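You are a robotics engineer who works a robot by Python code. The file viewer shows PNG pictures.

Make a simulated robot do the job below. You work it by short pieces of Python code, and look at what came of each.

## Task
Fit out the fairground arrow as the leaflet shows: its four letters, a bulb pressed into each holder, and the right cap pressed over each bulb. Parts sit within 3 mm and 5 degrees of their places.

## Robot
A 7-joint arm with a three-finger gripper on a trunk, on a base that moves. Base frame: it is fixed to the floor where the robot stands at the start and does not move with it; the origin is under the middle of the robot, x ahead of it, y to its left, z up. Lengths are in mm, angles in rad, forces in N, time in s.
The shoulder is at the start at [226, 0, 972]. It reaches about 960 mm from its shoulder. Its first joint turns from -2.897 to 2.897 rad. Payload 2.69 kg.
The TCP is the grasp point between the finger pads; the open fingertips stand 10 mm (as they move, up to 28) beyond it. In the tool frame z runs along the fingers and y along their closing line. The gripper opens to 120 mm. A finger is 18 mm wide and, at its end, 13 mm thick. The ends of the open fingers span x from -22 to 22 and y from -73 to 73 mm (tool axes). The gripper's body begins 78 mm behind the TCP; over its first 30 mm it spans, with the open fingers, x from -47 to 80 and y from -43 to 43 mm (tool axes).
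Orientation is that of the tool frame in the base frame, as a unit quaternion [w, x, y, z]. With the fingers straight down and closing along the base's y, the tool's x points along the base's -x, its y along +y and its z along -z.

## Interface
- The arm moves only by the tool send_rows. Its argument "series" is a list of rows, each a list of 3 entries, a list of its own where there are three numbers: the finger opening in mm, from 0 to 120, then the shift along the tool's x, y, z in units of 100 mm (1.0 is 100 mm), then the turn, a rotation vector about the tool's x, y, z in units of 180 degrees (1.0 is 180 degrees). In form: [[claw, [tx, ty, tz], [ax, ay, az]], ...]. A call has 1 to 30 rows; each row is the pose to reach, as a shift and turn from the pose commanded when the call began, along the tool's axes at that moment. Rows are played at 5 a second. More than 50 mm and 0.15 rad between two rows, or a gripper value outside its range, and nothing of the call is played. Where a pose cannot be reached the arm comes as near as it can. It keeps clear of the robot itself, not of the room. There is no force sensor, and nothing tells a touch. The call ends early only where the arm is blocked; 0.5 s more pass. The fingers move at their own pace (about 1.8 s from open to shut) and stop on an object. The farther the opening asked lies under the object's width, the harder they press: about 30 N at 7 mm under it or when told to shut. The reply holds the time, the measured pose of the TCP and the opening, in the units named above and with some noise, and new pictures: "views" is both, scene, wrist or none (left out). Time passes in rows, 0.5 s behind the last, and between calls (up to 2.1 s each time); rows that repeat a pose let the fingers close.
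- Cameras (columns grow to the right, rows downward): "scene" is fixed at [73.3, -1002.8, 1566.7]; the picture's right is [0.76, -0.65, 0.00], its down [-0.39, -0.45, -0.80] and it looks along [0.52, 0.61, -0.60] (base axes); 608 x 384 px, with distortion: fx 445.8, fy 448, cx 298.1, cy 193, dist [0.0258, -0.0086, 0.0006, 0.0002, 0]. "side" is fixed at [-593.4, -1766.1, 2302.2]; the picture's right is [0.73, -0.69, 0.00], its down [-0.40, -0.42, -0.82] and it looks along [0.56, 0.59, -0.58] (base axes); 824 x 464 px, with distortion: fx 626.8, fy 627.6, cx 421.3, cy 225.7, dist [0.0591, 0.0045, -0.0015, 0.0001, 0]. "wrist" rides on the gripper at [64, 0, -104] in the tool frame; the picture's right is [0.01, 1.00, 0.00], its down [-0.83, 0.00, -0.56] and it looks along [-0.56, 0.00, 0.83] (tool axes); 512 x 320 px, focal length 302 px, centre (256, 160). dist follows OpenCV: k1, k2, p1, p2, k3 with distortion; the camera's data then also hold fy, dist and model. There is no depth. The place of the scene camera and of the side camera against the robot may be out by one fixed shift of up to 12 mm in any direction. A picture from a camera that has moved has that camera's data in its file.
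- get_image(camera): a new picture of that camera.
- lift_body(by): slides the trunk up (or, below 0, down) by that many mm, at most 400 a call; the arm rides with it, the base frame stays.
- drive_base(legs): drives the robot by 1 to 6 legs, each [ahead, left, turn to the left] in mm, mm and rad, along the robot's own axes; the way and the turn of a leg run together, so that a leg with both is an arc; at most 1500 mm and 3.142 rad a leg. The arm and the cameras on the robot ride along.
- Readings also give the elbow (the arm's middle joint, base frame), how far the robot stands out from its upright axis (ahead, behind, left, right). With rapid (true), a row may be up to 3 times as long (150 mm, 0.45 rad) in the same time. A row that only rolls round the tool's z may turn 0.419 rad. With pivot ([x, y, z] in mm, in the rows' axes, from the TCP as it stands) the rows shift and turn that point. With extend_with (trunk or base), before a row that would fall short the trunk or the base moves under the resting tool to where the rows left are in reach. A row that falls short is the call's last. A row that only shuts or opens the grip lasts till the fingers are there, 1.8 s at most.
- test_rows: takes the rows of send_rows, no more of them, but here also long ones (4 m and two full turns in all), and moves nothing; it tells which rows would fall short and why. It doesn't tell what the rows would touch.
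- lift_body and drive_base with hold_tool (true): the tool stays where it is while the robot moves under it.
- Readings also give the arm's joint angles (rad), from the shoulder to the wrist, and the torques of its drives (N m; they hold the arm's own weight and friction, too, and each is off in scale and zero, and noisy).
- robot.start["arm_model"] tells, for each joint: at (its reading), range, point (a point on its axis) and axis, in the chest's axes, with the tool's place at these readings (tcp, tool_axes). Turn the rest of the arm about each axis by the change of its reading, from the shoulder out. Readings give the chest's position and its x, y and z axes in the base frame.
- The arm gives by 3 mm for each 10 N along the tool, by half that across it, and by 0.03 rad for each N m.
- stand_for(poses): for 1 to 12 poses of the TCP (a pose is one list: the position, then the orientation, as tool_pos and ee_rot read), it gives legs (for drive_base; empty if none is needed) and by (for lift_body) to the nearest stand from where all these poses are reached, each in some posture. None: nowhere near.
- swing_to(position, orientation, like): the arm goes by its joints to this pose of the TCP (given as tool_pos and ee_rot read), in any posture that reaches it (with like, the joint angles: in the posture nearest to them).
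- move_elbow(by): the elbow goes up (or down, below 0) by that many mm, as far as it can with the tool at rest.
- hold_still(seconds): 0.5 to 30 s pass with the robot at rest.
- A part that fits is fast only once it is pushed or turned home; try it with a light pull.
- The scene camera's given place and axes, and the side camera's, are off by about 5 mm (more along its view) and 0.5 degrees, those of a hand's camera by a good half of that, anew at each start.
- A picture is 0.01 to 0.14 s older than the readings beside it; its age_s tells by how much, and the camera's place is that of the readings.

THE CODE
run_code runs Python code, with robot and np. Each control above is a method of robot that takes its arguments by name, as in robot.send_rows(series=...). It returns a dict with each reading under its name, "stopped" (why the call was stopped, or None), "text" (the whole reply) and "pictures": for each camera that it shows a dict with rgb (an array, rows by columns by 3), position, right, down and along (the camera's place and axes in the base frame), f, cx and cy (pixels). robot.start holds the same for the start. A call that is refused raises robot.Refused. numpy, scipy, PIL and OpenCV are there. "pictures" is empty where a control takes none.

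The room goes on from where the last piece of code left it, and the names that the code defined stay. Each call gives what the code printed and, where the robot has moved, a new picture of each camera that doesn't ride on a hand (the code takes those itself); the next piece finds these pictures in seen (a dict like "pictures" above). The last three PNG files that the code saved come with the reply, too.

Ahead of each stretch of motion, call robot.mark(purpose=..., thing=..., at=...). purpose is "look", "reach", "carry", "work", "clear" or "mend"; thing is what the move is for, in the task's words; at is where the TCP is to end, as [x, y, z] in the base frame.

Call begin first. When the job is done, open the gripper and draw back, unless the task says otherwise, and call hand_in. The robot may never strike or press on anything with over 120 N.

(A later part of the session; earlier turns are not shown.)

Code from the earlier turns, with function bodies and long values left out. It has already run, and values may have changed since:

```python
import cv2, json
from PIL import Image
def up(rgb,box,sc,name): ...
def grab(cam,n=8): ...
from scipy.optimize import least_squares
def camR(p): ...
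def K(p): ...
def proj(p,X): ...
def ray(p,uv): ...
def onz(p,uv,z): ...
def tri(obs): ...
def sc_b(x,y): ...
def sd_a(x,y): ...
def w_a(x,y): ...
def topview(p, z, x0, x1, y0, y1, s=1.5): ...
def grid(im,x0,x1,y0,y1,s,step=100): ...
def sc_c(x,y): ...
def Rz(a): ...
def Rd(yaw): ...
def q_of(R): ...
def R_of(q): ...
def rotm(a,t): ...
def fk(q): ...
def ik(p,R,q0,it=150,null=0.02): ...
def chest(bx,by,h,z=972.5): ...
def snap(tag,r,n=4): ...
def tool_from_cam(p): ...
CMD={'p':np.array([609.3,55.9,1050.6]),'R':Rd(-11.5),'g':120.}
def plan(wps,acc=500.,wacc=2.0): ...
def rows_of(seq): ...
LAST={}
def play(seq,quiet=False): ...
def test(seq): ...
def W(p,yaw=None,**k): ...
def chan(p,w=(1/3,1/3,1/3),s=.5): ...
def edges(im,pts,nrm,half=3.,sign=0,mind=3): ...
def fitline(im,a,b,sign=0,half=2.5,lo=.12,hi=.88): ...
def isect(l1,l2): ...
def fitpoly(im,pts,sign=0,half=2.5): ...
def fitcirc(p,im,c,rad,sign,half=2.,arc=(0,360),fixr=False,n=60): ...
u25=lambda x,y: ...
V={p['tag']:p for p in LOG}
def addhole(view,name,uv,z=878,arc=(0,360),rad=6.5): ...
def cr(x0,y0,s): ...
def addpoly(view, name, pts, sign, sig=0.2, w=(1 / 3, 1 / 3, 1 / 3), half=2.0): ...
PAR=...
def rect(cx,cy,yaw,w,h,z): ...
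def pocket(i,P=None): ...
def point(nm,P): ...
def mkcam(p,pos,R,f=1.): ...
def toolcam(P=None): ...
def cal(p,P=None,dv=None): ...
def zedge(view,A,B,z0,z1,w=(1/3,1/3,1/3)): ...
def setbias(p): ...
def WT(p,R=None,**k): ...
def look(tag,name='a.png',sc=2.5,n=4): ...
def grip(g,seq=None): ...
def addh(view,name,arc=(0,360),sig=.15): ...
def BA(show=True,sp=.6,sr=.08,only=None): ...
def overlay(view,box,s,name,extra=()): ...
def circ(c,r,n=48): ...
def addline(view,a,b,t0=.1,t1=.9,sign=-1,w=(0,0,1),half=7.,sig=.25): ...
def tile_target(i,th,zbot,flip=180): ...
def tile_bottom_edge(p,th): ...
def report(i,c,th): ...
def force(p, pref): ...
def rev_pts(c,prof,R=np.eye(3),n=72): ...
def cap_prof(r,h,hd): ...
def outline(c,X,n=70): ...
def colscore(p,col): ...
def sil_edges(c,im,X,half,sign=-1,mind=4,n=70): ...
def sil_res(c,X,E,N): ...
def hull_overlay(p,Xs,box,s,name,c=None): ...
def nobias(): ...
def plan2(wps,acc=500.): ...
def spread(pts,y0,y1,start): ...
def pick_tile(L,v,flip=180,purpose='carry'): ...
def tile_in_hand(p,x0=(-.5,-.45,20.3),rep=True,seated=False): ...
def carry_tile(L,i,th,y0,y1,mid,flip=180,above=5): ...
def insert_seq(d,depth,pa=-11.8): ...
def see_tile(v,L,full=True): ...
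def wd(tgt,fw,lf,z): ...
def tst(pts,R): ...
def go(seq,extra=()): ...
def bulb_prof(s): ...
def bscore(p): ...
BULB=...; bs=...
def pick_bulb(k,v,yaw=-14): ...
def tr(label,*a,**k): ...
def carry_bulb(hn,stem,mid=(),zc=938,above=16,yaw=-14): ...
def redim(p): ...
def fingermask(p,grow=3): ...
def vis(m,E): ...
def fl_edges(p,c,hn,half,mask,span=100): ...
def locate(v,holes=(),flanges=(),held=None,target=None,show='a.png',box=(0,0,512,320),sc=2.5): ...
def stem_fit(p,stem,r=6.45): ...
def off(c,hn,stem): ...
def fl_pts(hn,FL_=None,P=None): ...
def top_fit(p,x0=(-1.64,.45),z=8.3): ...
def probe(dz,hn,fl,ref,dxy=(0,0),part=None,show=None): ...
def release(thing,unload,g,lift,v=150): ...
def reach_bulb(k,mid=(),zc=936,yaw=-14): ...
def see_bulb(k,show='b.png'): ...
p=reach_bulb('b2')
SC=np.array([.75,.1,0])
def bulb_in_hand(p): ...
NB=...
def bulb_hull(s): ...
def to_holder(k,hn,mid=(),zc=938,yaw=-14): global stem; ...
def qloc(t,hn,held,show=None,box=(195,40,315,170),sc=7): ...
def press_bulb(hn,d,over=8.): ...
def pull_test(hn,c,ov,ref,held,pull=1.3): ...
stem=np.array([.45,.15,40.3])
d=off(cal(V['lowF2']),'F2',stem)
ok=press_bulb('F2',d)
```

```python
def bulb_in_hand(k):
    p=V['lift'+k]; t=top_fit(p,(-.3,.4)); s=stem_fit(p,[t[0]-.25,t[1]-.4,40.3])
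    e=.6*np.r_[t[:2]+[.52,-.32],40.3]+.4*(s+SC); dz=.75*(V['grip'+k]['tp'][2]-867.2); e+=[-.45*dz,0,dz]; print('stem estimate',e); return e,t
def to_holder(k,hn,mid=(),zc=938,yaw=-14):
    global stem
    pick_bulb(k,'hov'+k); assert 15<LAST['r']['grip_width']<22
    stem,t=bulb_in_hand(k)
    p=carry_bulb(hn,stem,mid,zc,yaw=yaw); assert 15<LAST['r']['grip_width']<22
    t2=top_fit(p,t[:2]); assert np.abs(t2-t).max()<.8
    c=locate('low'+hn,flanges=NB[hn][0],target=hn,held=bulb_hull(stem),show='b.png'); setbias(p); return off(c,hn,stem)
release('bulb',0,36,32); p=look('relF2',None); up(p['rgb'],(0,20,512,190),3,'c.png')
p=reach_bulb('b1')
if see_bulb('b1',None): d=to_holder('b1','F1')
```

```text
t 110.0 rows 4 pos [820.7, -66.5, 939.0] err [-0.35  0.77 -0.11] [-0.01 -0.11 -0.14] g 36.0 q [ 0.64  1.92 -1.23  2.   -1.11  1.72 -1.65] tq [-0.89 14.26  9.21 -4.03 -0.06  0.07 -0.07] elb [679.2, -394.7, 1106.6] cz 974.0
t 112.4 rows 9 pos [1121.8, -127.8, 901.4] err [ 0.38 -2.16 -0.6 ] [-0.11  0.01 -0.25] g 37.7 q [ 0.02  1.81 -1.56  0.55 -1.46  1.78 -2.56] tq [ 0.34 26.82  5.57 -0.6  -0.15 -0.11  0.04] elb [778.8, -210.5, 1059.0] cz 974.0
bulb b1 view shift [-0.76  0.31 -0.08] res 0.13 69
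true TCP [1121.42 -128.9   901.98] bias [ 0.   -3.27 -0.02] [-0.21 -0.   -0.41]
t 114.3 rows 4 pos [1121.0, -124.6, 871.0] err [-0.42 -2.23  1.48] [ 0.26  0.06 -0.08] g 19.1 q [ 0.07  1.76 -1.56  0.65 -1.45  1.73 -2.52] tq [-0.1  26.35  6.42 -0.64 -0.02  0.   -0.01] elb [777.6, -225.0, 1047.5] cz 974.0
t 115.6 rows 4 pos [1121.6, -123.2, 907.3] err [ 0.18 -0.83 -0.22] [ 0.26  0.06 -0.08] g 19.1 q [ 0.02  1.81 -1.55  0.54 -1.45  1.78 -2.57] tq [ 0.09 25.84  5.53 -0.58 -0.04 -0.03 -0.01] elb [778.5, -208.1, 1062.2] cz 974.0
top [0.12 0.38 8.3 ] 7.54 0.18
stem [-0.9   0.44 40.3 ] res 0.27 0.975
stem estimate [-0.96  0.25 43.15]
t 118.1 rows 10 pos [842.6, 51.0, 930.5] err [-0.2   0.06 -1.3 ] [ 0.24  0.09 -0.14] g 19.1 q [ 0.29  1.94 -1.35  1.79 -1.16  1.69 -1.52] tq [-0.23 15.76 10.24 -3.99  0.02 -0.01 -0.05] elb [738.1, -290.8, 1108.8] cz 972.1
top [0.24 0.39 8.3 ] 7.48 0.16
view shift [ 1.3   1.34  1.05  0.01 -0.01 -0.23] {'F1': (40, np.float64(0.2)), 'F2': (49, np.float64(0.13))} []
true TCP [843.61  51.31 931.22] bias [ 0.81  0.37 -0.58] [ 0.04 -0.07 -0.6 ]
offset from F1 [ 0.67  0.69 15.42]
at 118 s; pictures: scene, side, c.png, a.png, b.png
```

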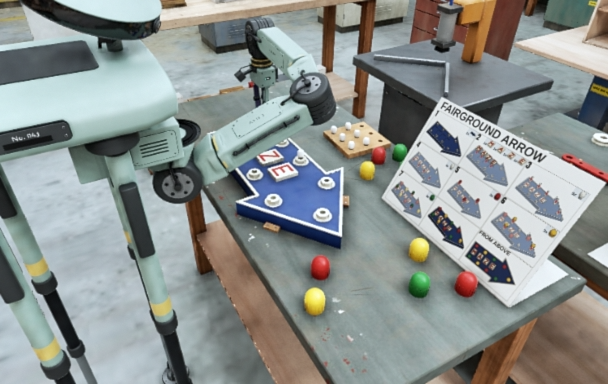

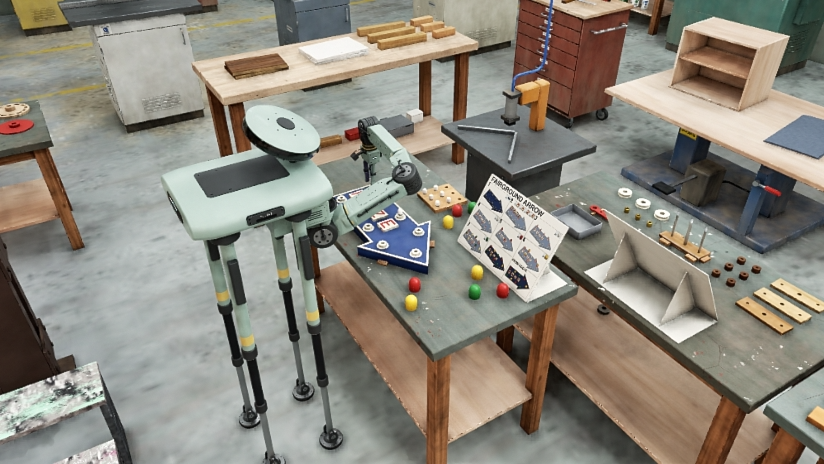

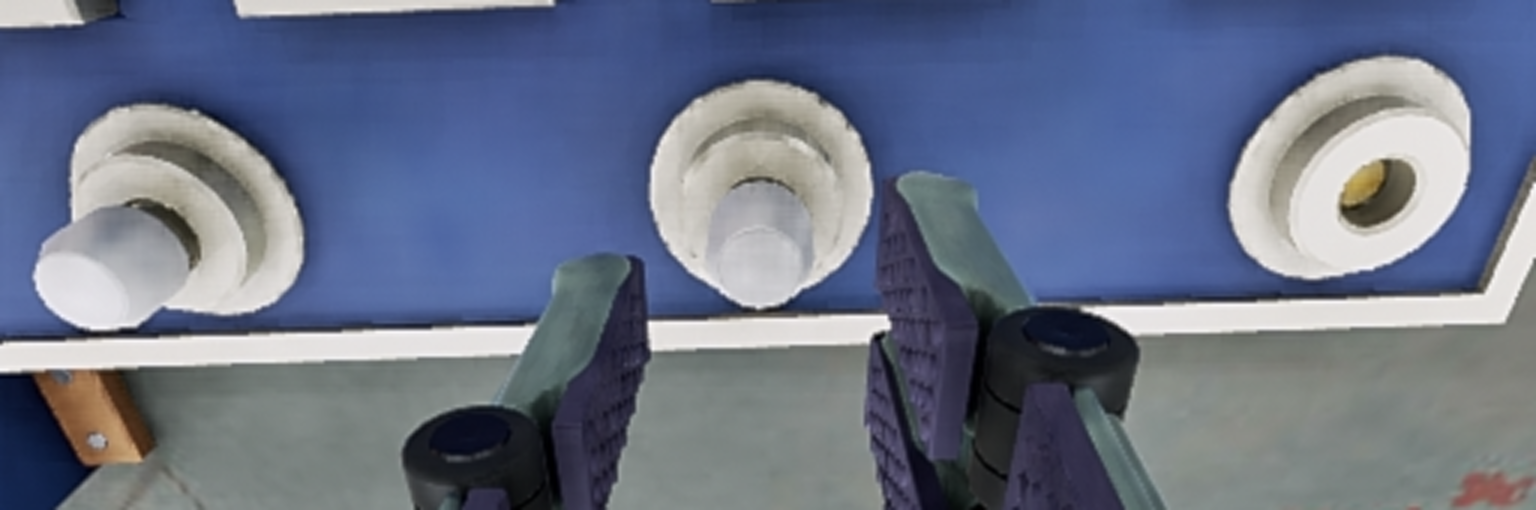

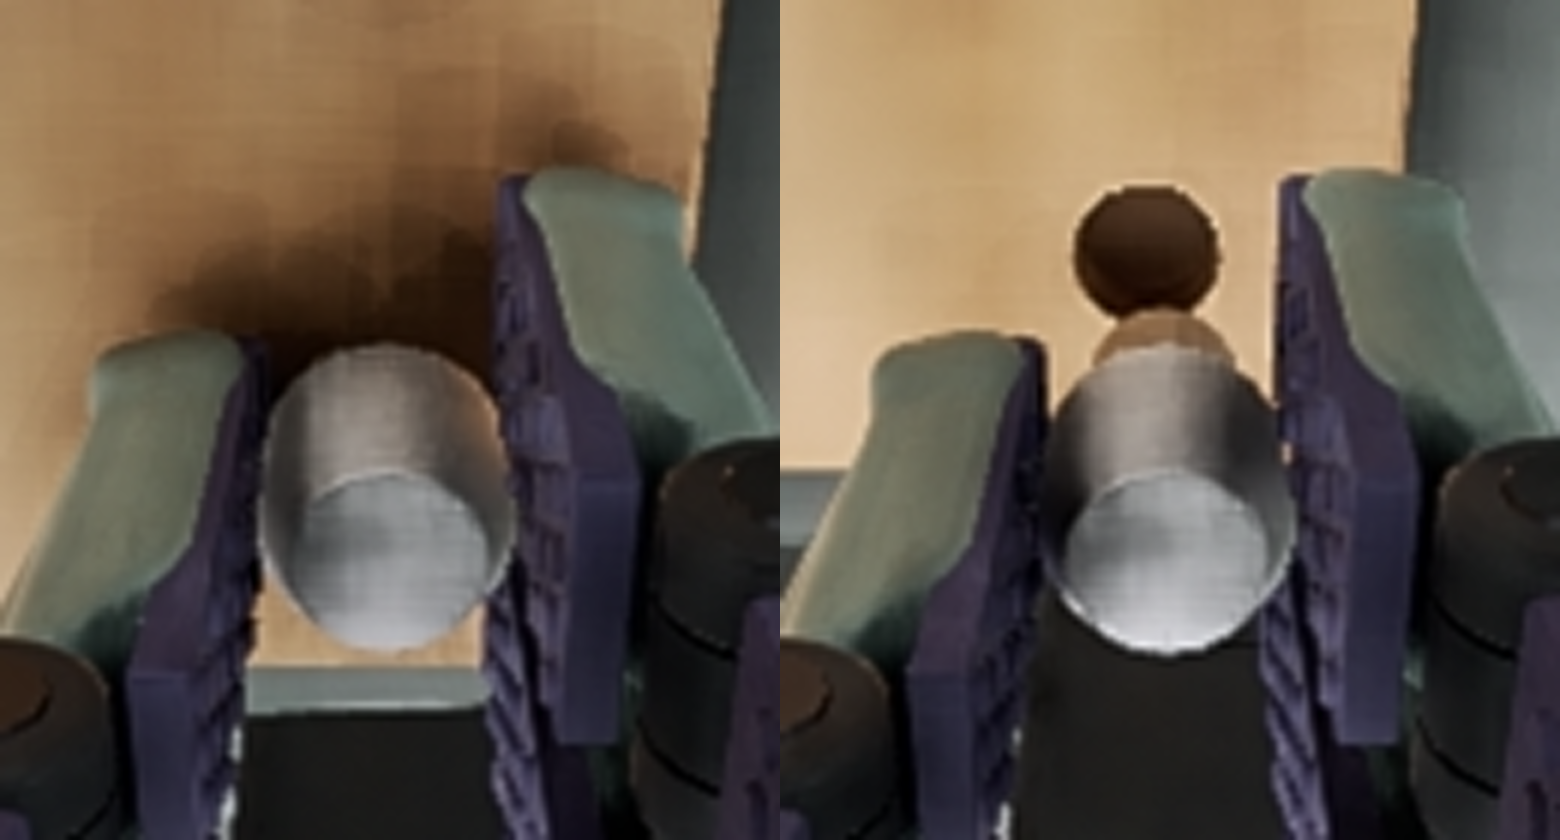

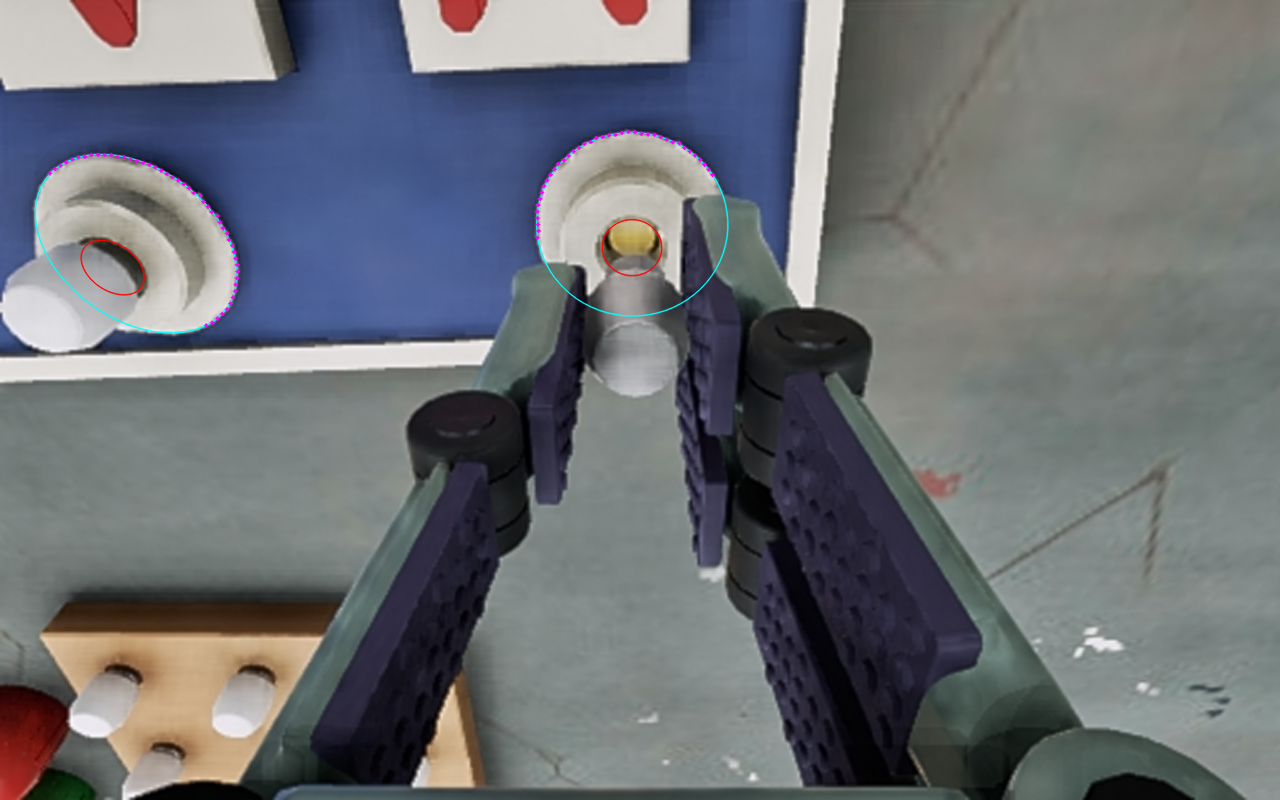

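```python
stem=np.array([-.55,.25,42.4]); d=off(cal(V['lowF1']),'F1',stem)
ok=press_bulb('F1',d,7.); print(ok)
```

```text
offset from F1 [ 0.27  0.79 16.17]
t 119.6 rows 6 pos [841.9, 49.7, 906.8] err [-0.63 -0.45  6.87] [ 0.44 -0.17 -0.14] g 19.1 q [ 0.3   1.91 -1.38  1.83 -1.2   1.65 -1.51] tq [-0.48 11.34  4.15 -0.41 -0.01 -0.44  0.03] elb [743.3, -296.4, 1096.9] cz 972.2
offset from F1 [-0.48  0.38 -7.39]
over 7.7 F [ 2.11 -0.19 17.29]
pull: moved [ 0.13 -0.02 -0.18] over -1.48 F [ 0.95  0.69 -5.26] g 19.1
True
at 120 s; pictures: scene, side, a.png
```

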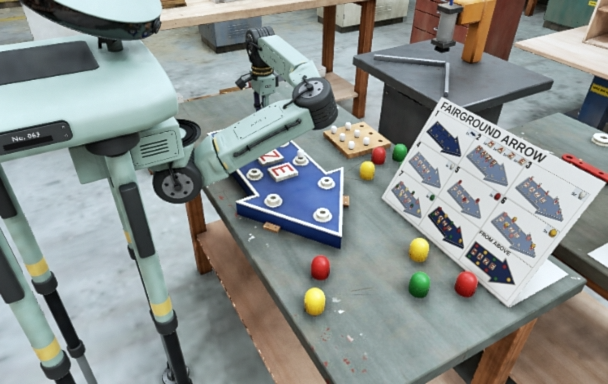

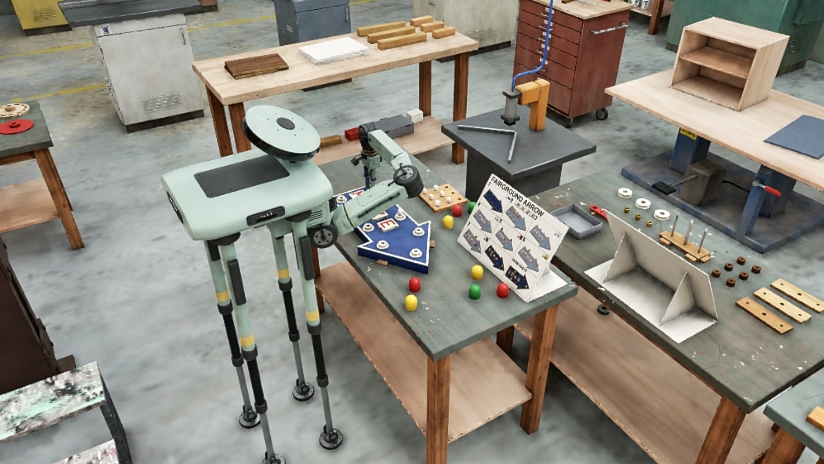

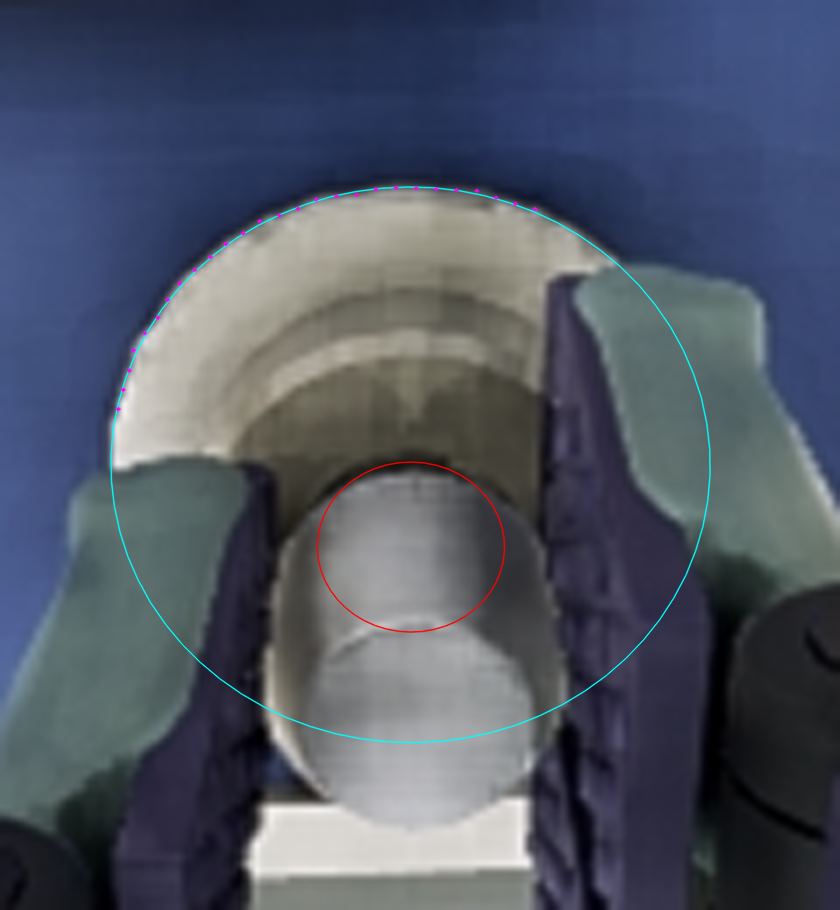

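```python
def bulb_in_hand(k):
    p=V['lift'+k]; t=top_fit(p,(-.3,.4)); s=stem_fit(p,[t[0]-.25,t[1]-.4,40.3])
    e=.6*np.r_[t[:2]+[.52,-.32],40.3]+.4*(s+SC); dz=.85*(V['grip'+k]['tp'][2]-867.0); e+=[-.42*dz,0,dz]; print('stem estimate',e); return e,t
release('bulb',0,36,30); p=look('relF1',None); up(p['rgb'],(0,20,512,190),3,'c.png')
p=reach_bulb('m3')
if see_bulb('m3',None): d=to_holder('m3','F4')
```

```text
t 121.9 rows 4 pos [842.2, 50.4, 938.9] err [-0.33  0.25 -0.05] [ 0.36  0.07 -0.25] g 35.8 q [ 0.29  1.95 -1.34  1.78 -1.15  1.7  -1.53] tq [-0.34 15.29  9.87 -3.74 -0.12 -0.01 -0.04] elb [742.8, -287.8, 1111.7] cz 973.0
t 124.4 rows 10 pos [1039.8, -219.3, 902.1] err [-0.19 -1.59  0.1 ] [ 0.36  0.07 -0.14] g 37.8 q [ 0.51  1.8  -1.44  1.2  -1.39  1.77 -2.37] tq [-0.03 22.44  9.48 -0.93 -0.11 -0.1   0.01] elb [717.7, -363.5, 1059.9] cz 973.0
bulb m3 view shift [ 0.43 -0.35 -0.01] res 0.1 70
true TCP [1038.16 -218.8   902.67] bias [-1.83 -1.09  0.67] [ 0.23  0.05 -0.27]
t 126.3 rows 4 pos [1041.0, -216.4, 870.0] err [-0.81  0.23  1.17] [-0.11  0.09 -0.29] g 18.8 q [ 0.51  1.76 -1.48  1.24 -1.42  1.73 -2.35] tq [-0.23 22.1   9.84 -1.4  -0.06  0.02 -0.03] elb [721.5, -371.2, 1044.4] cz 973.0
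t 127.6 rows 4 pos [1041.9, -216.8, 905.9] err [ 0.09 -0.17 -0.93] [-0.11  0.09 -0.29] g 18.8 q [ 0.49  1.81 -1.45  1.18 -1.39  1.78 -2.37] tq [-0.58 22.67  9.15 -1.36  0.03  0.09 -0.11] elb [720.0, -361.1, 1064.3] cz 973.0
top [0.42 0.19 8.3 ] 7.62 0.26
stem [-0.18  0.41 40.3 ] res 0.13 0.775
stem estimate [-0.28  0.13 42.85]
t 129.7 rows 9 pos [772.5, -316.0, 931.8] err [-1.78 -2.97  0.3 ] [-0.13 -0.1  -0.14] g 18.8 q [ 1.32  1.83 -1.16  2.09 -1.14  1.78 -2.22] tq [-0.79 14.53  9.16 -4.12  0.1   0.08 -0.04] elb [480.4, -508.0, 1072.9] cz 972.6
top [0.53 0.38 8.3 ] 7.41 0.18
view shift [ 0.29  0.5   0.6   0.01 -0.    0.03] {'F3': (47, np.float64(0.2)), 'F4': (40, np.float64(0.11))} []
true TCP [ 772.44 -314.67  930.94] bias [-1.84 -1.64 -0.56] [-0.14 -0.19 -0.27]
offset from F4 [-1.9  -1.45 15.44]
at 130 s; pictures: scene, side, c.png, a.png, b.png
```

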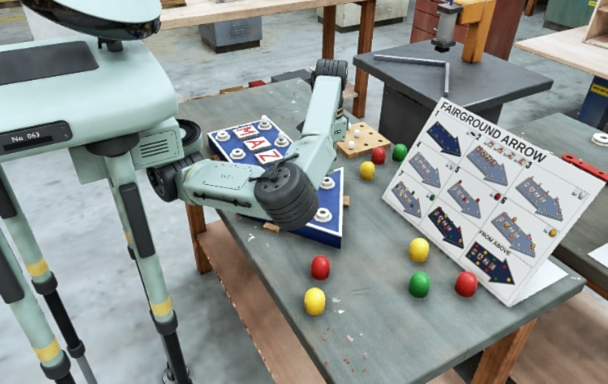

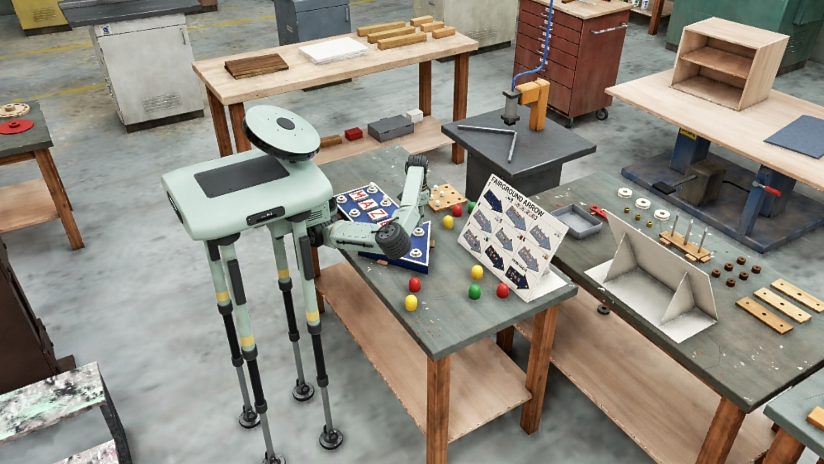

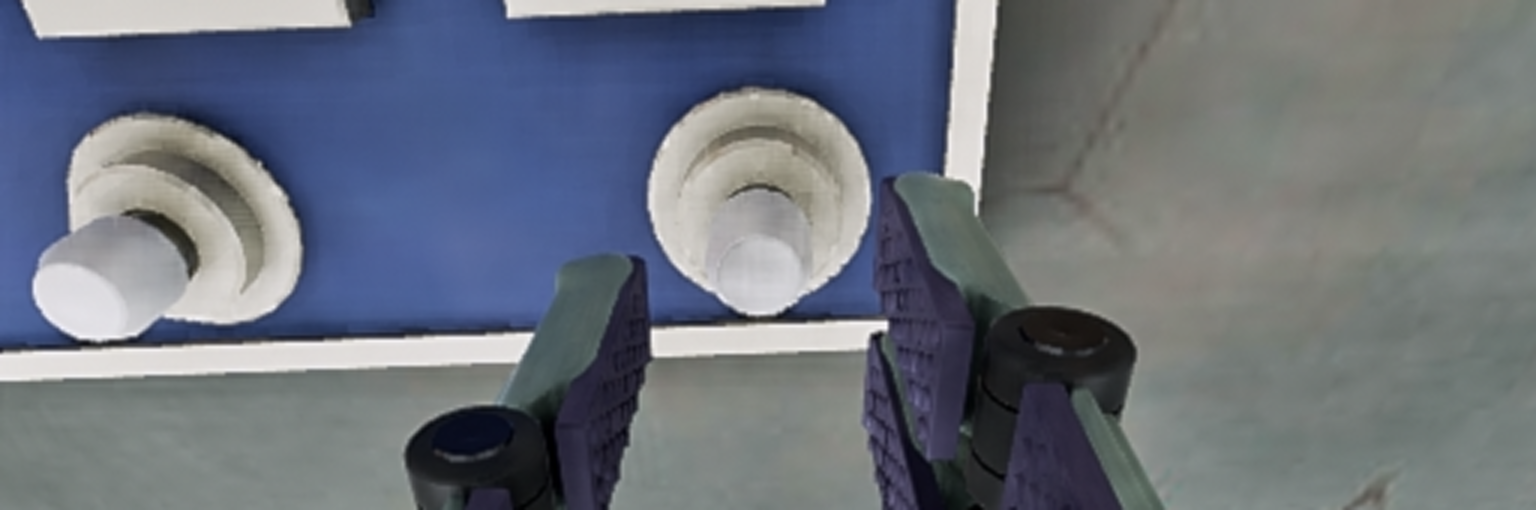

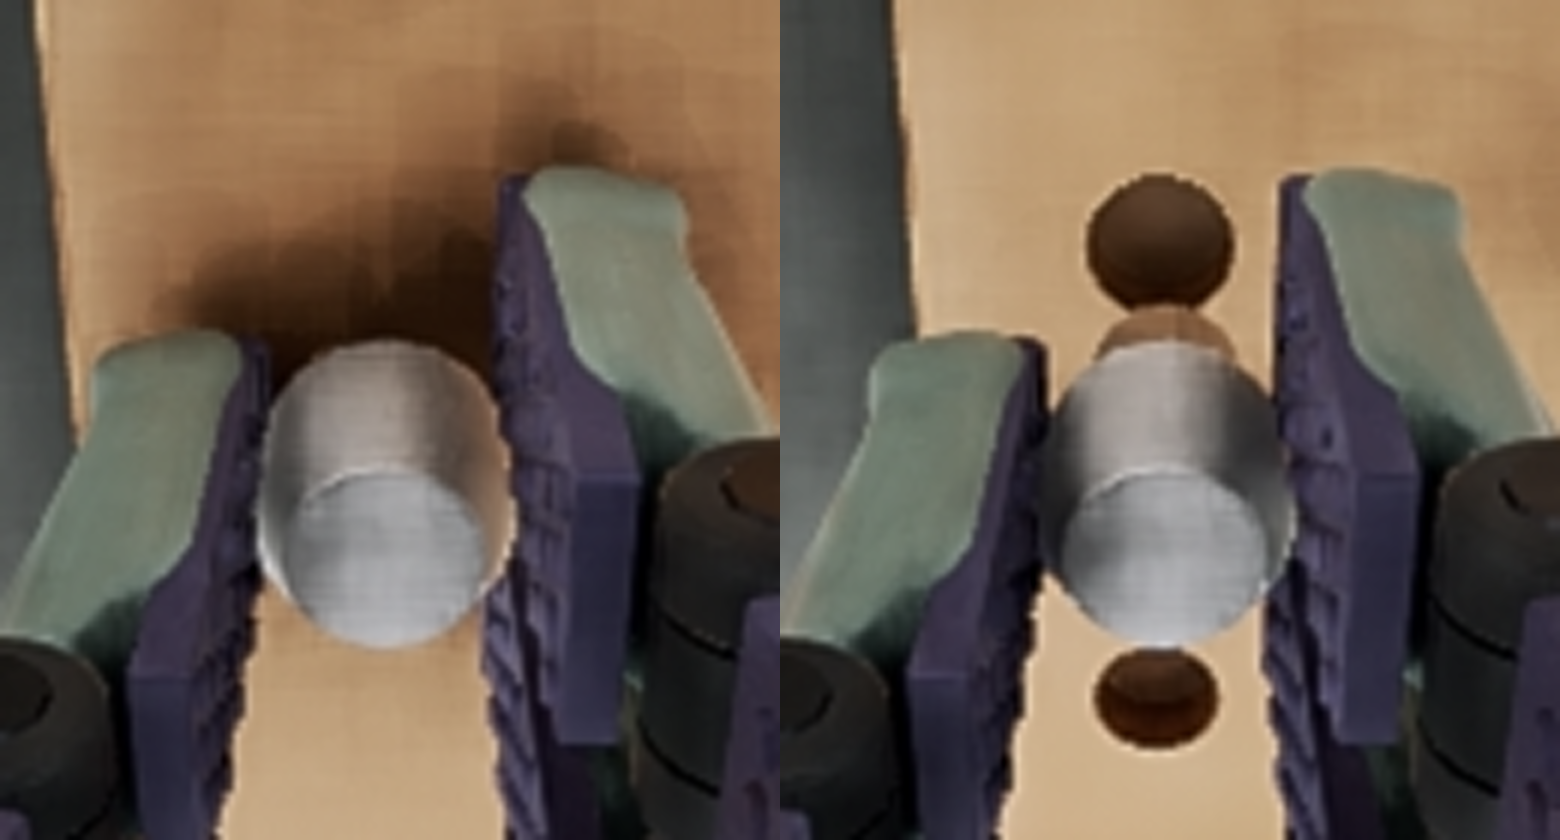

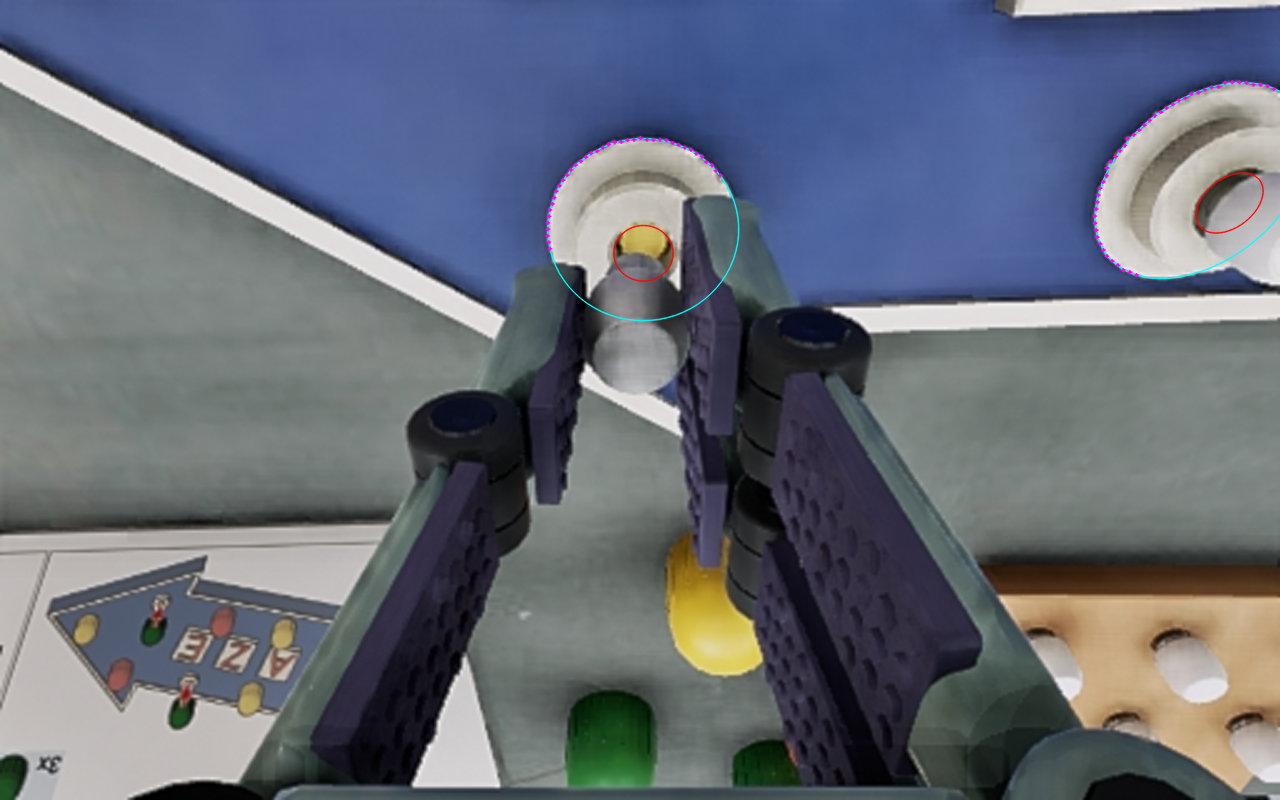

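```python
ok=press_bulb('F4',d,7.); print(ok)
if ok:
    release('bulb',0,36,30); p=look('relF4',None); up(p['rgb'],(0,0,512,320),2.5,'c.png')
    p=reach_bulb('m2')
    if see_bulb('m2',None): d=to_holder('m2','T',zc=953)
```

```text
t 131.1 rows 6 pos [774.7, -312.9, 906.8] err [-1.48 -1.32  6.45] [-0.38 -0.3  -0.36] g 18.8 q [ 1.32  1.8  -1.22  2.13 -1.19  1.74 -2.21] tq [-3.15 10.78  4.23  0.05  1.16 -1.45  0.04] elb [481.6, -511.3, 1067.0] cz 974.2
offset from F4 [-0.01 -0.15 -9.14]
over 6.0 F [-0.35 -7.61 17.85]
pull: moved [ 0.15 -0.26 -0.2 ] over -1.5 F [ 1.6  -6.05 -1.78] g 18.8
True
t 133.4 rows 4 pos [774.9, -310.2, 936.5] err [-1.28  1.38 -1.15] [ 0.06 -0.47 -0.36] g 36.4 q [ 1.31  1.83 -1.16  2.09 -1.13  1.78 -2.21] tq [-0.52 14.09  9.47 -3.81  0.02  0.09 -0.09] elb [482.2, -506.7, 1079.6] cz 974.2
t 135.6 rows 9 pos [1053.7, -168.1, 903.1] err [ 0.35 -3.09  1.1 ] [-0.24 -0.09 -0.36] g 38.0 q [ 0.39  1.84 -1.52  1.14 -1.34  1.73 -2.32] tq [ 0.03 22.55  9.5  -2.08 -0.09 -0.07 -0.01] elb [738.8, -330.8, 1071.9] cz 974.2
bulb m2 view shift [-0.87 -0.18 -0.04] res 0.1 69
true TCP [1051.32 -167.04  903.02] bias [-2.03 -2.03  1.02] [-0.31 -0.16 -0.37]
t 137.5 rows 4 pos [1055.0, -164.8, 870.4] err [-0.38 -1.82  1.92] [-0.07 -0.07 -0.15] g 18.8 q [ 0.4   1.8  -1.54  1.17 -1.37  1.69 -2.31] tq [ 0.09 22.55  9.92 -1.86 -0.02 -0.02 -0.02] elb [743.3, -335.3, 1056.4] cz 974.2
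t 138.7 rows 4 pos [1054.4, -163.0, 907.3] err [-0.98 -0.02  0.82] [-0.07 -0.07 -0.15] g 18.8 q [ 0.38  1.85 -1.51  1.11 -1.34  1.74 -2.34] tq [-0.13 22.9   9.05 -1.59 -0.1  -0.04  0.02] elb [739.1, -323.8, 1074.1] cz 974.2
top [0.3 0.3 8.3] 7.45 0.22
stem [-0.62  0.32 40.3 ] res 0.15 0.925
stem estimate [-0.67  0.16 43.19]
t 141.8 rows 13 pos [671.2, -402.7, 931.6] err [-2.13  1.43 -0.24] [ 0.13  0.1  -0.25] g 18.8 q [ 1.74  1.82 -1.11  2.2  -1.09  1.78 -2.53] tq [-0.33 13.41  8.81 -4.02  0.09  0.08 -0.06] elb [334.0, -496.9, 1077.3] cz 973.0
top [0.23 0.29 8.3 ] 7.5 0.17
view shift [-1.1   0.85 -0.39  0.01  0.    0.  ] {'T': (36, np.float64(0.11))} []
true TCP [ 670.48 -401.51  932.13] bias [-2.85  2.62  0.3 ] [ 0.03 -0.03 -0.29]
offset from T [-3.03  2.94 16.3 ]
at 142 s; pictures: scene, side, c.png, a.png, b.png
```

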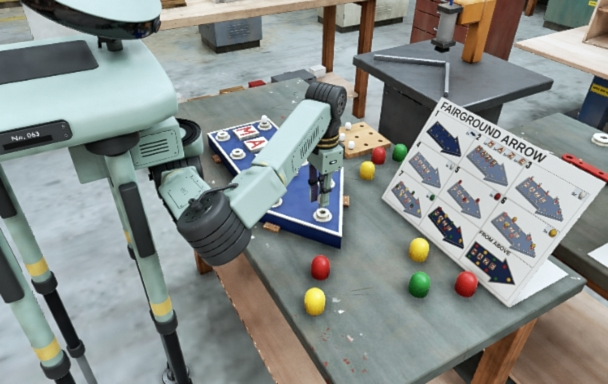

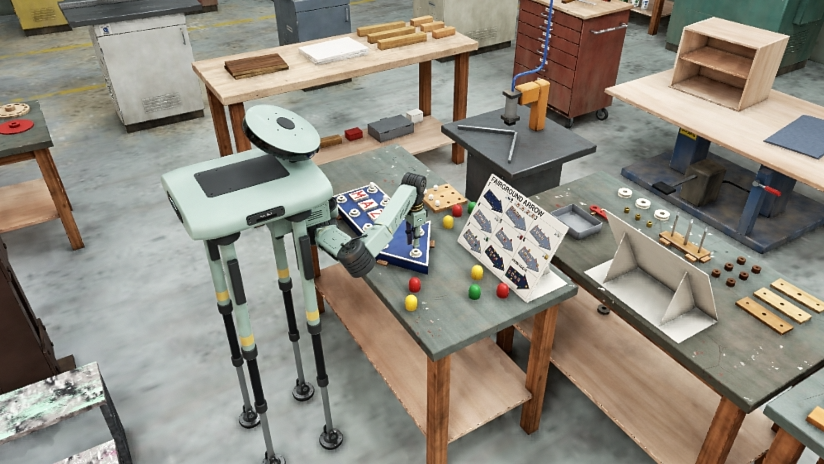

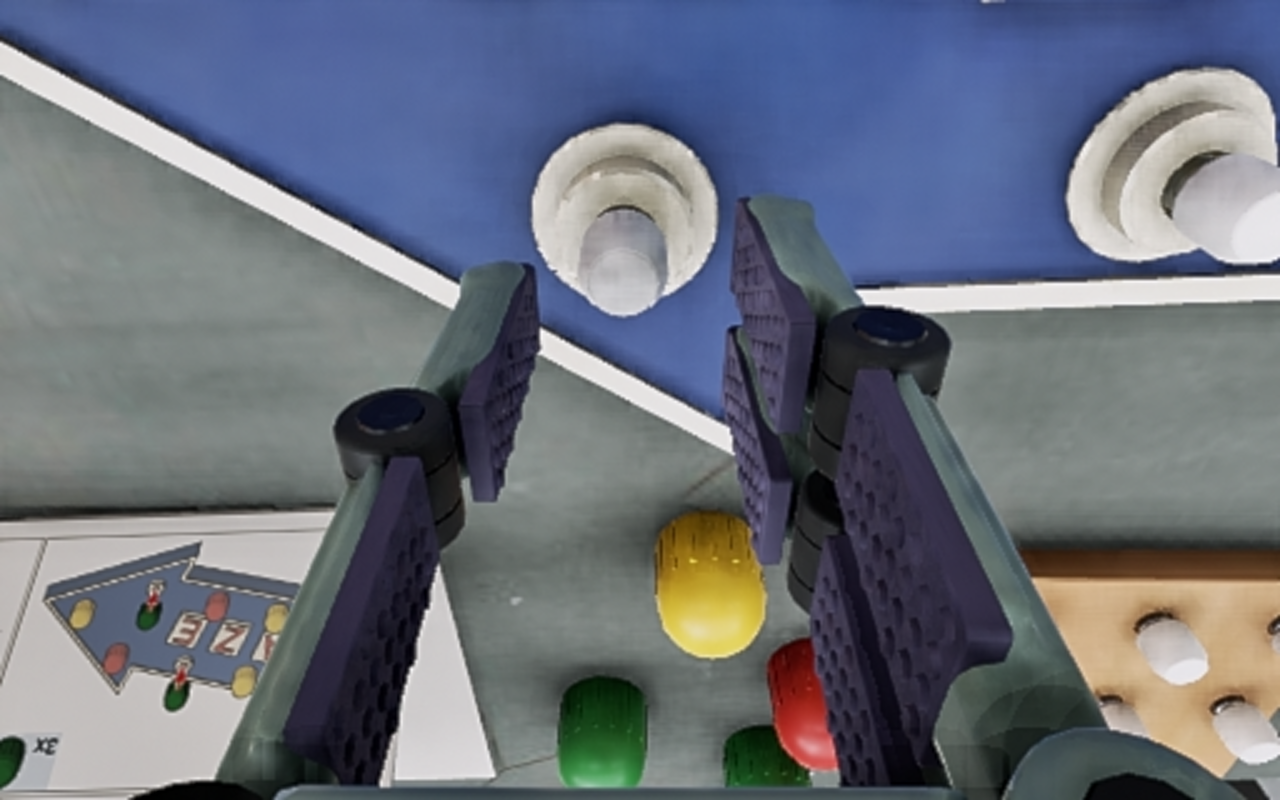

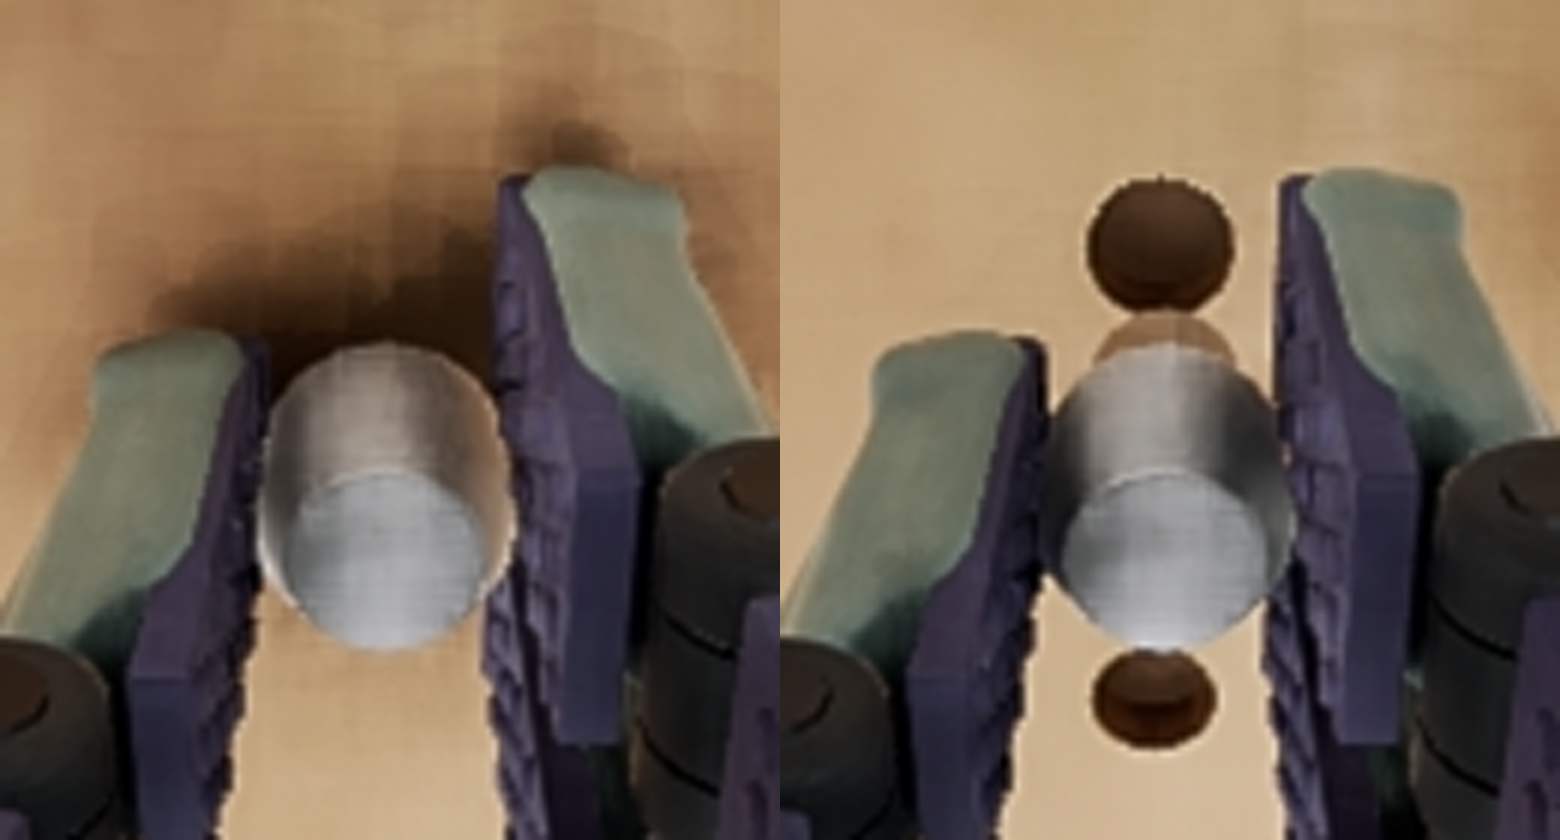

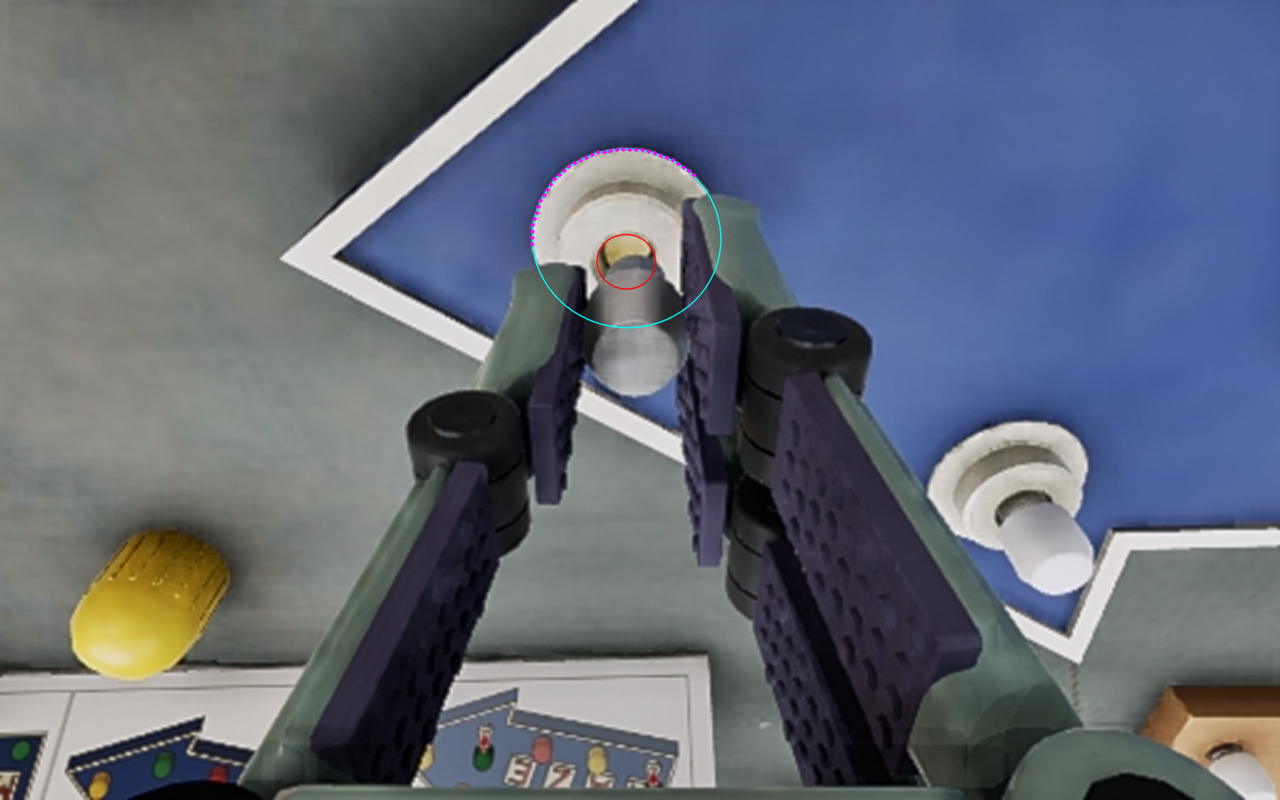

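```python
CMD['R']=Rz(-.32)@CMD['R']; CMD['p']=CMD['p']+[-2.5,1.4,0]
d2=d-[-.15,.7,0]
ok=press_bulb('T',d2,7.); print(ok)
```

```text
t 143.1 rows 6 pos [674.5, -405.6, 906.6] err [ 0.79 -0.63  6.76] [0.13 0.1  0.07] g 18.8 q [ 1.74  1.79 -1.17  2.22 -1.14  1.74 -2.53] tq [-0.07 10.1   2.45 -1.05 -0.85 -0.65  0.06] elb [335.2, -501.6, 1064.0] cz 971.9
offset from T [ 0.46 -0.44 -9.71]
over 6.3 F [-2.11  1.48 22.44]
pull: moved [-0.43  0.21  1.39] over 0.09 F [-3.18  2.91 -0.36] g 18.8
False
at 144 s; pictures: scene, side, a.png
```

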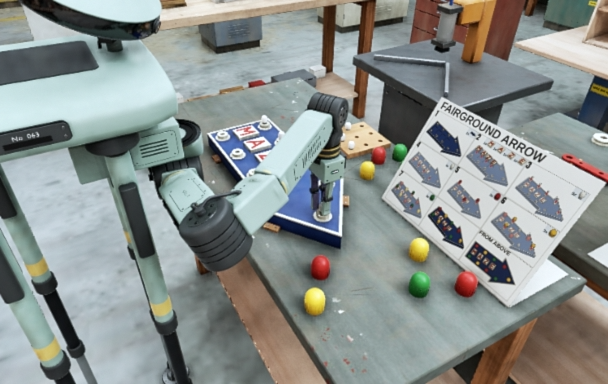

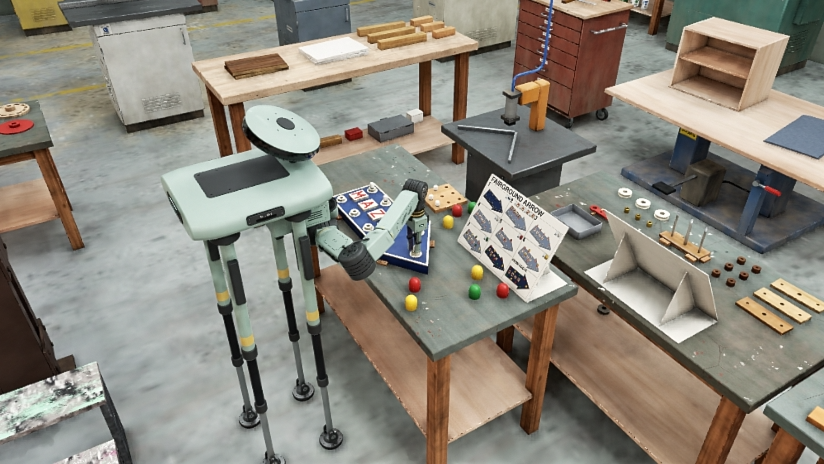

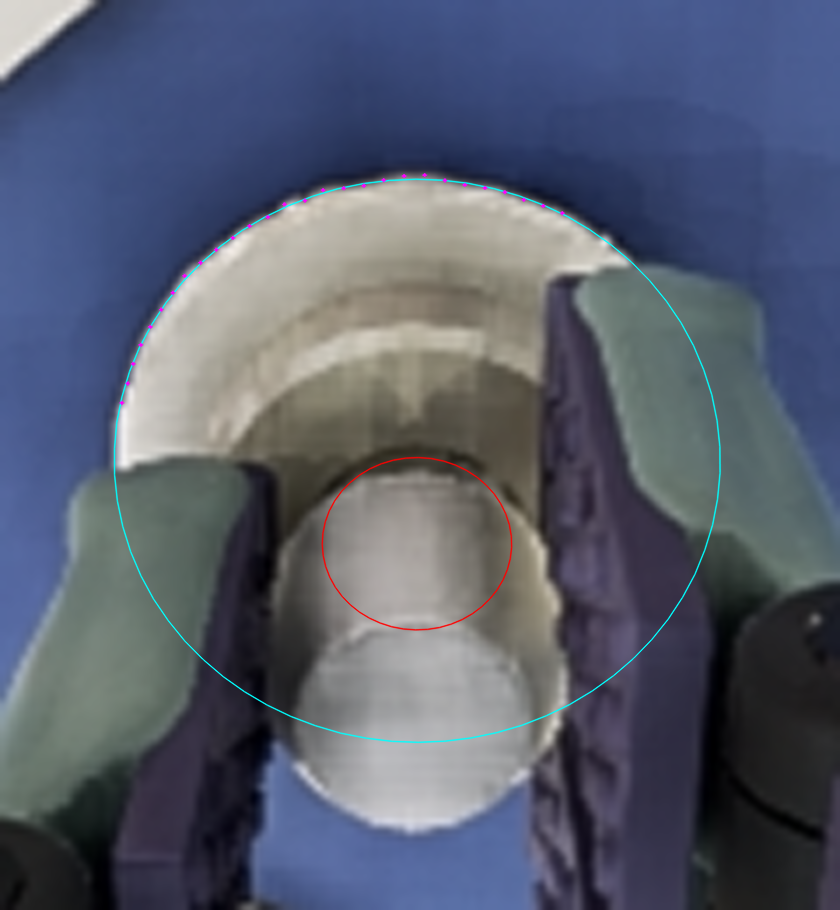

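```python
def shift(a,b,box):
    x0,y0,x1,y1=box; A=chan(a)[y0:y1,x0:x1].astype(np.float32); B=chan(b)[y0:y1,x0:x1].astype(np.float32)
    w=np.eye(2,3,dtype=np.float32)
    try: cv2.findTransformECC(A,B,w,cv2.MOTION_TRANSLATION,(3,100,1e-6),None,1)
    except Exception: return None
    return w[:,2].round(2)
for hn in ('T','F4','F1','F2'):
    a,b=V['pr'+hn],V['pull'+hn]; print(hn,a['tp'],b['tp'],'flange shift',shift(a,b,(215,58,290,80)),'bulb shift',shift(a,b,(240,140,270,162)),a['q']-b['q'])
a,b=V['prT'],V['pullT']; print('tip',shift(a,b,(85,100,150,150)),'F4',shift(a,b,(385,180,470,260)))
Image.fromarray(np.vstack([cv2.resize(q['rgb'][40:280],None,fx=2.5,fy=2.5,interpolation=cv2.INTER_CUBIC) for q in (a,b)])).save('a.png')
```

```text
T [ 674.5 -405.6  906.6] [ 674.2 -405.4  907. ] flange shift [-0.27  0.6 ] bulb shift [0.08 0.04] [ 0.    0.   -0.01  0.   -0.01 -0.01  0.  ]
F4 [ 774.7 -312.9  906.8] [ 774.9 -312.9  906.8] flange shift [ 0.15 -0.  ] bulb shift [ 0.22 -0.02] [ 0. -0. -0.  0. -0. -0.  0.]
F1 [841.9  49.7 906.8] [842.1  49.7 906.8] flange shift [ 0.01 -0.07] bulb shift [-0.51 -0.02] [-0.   -0.   -0.    0.   -0.01 -0.    0.  ]
F2 [818.1 -67.8 905.3] [818.2 -67.8 905.3] flange shift [0.27 0.05] bulb shift [-0.91  0.09] [ 0.   -0.   -0.    0.   -0.01 -0.01  0.  ]
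tip [0.04 0.48] F4 [-0.47  0.25]
at 144 s; pictures: a.png
```

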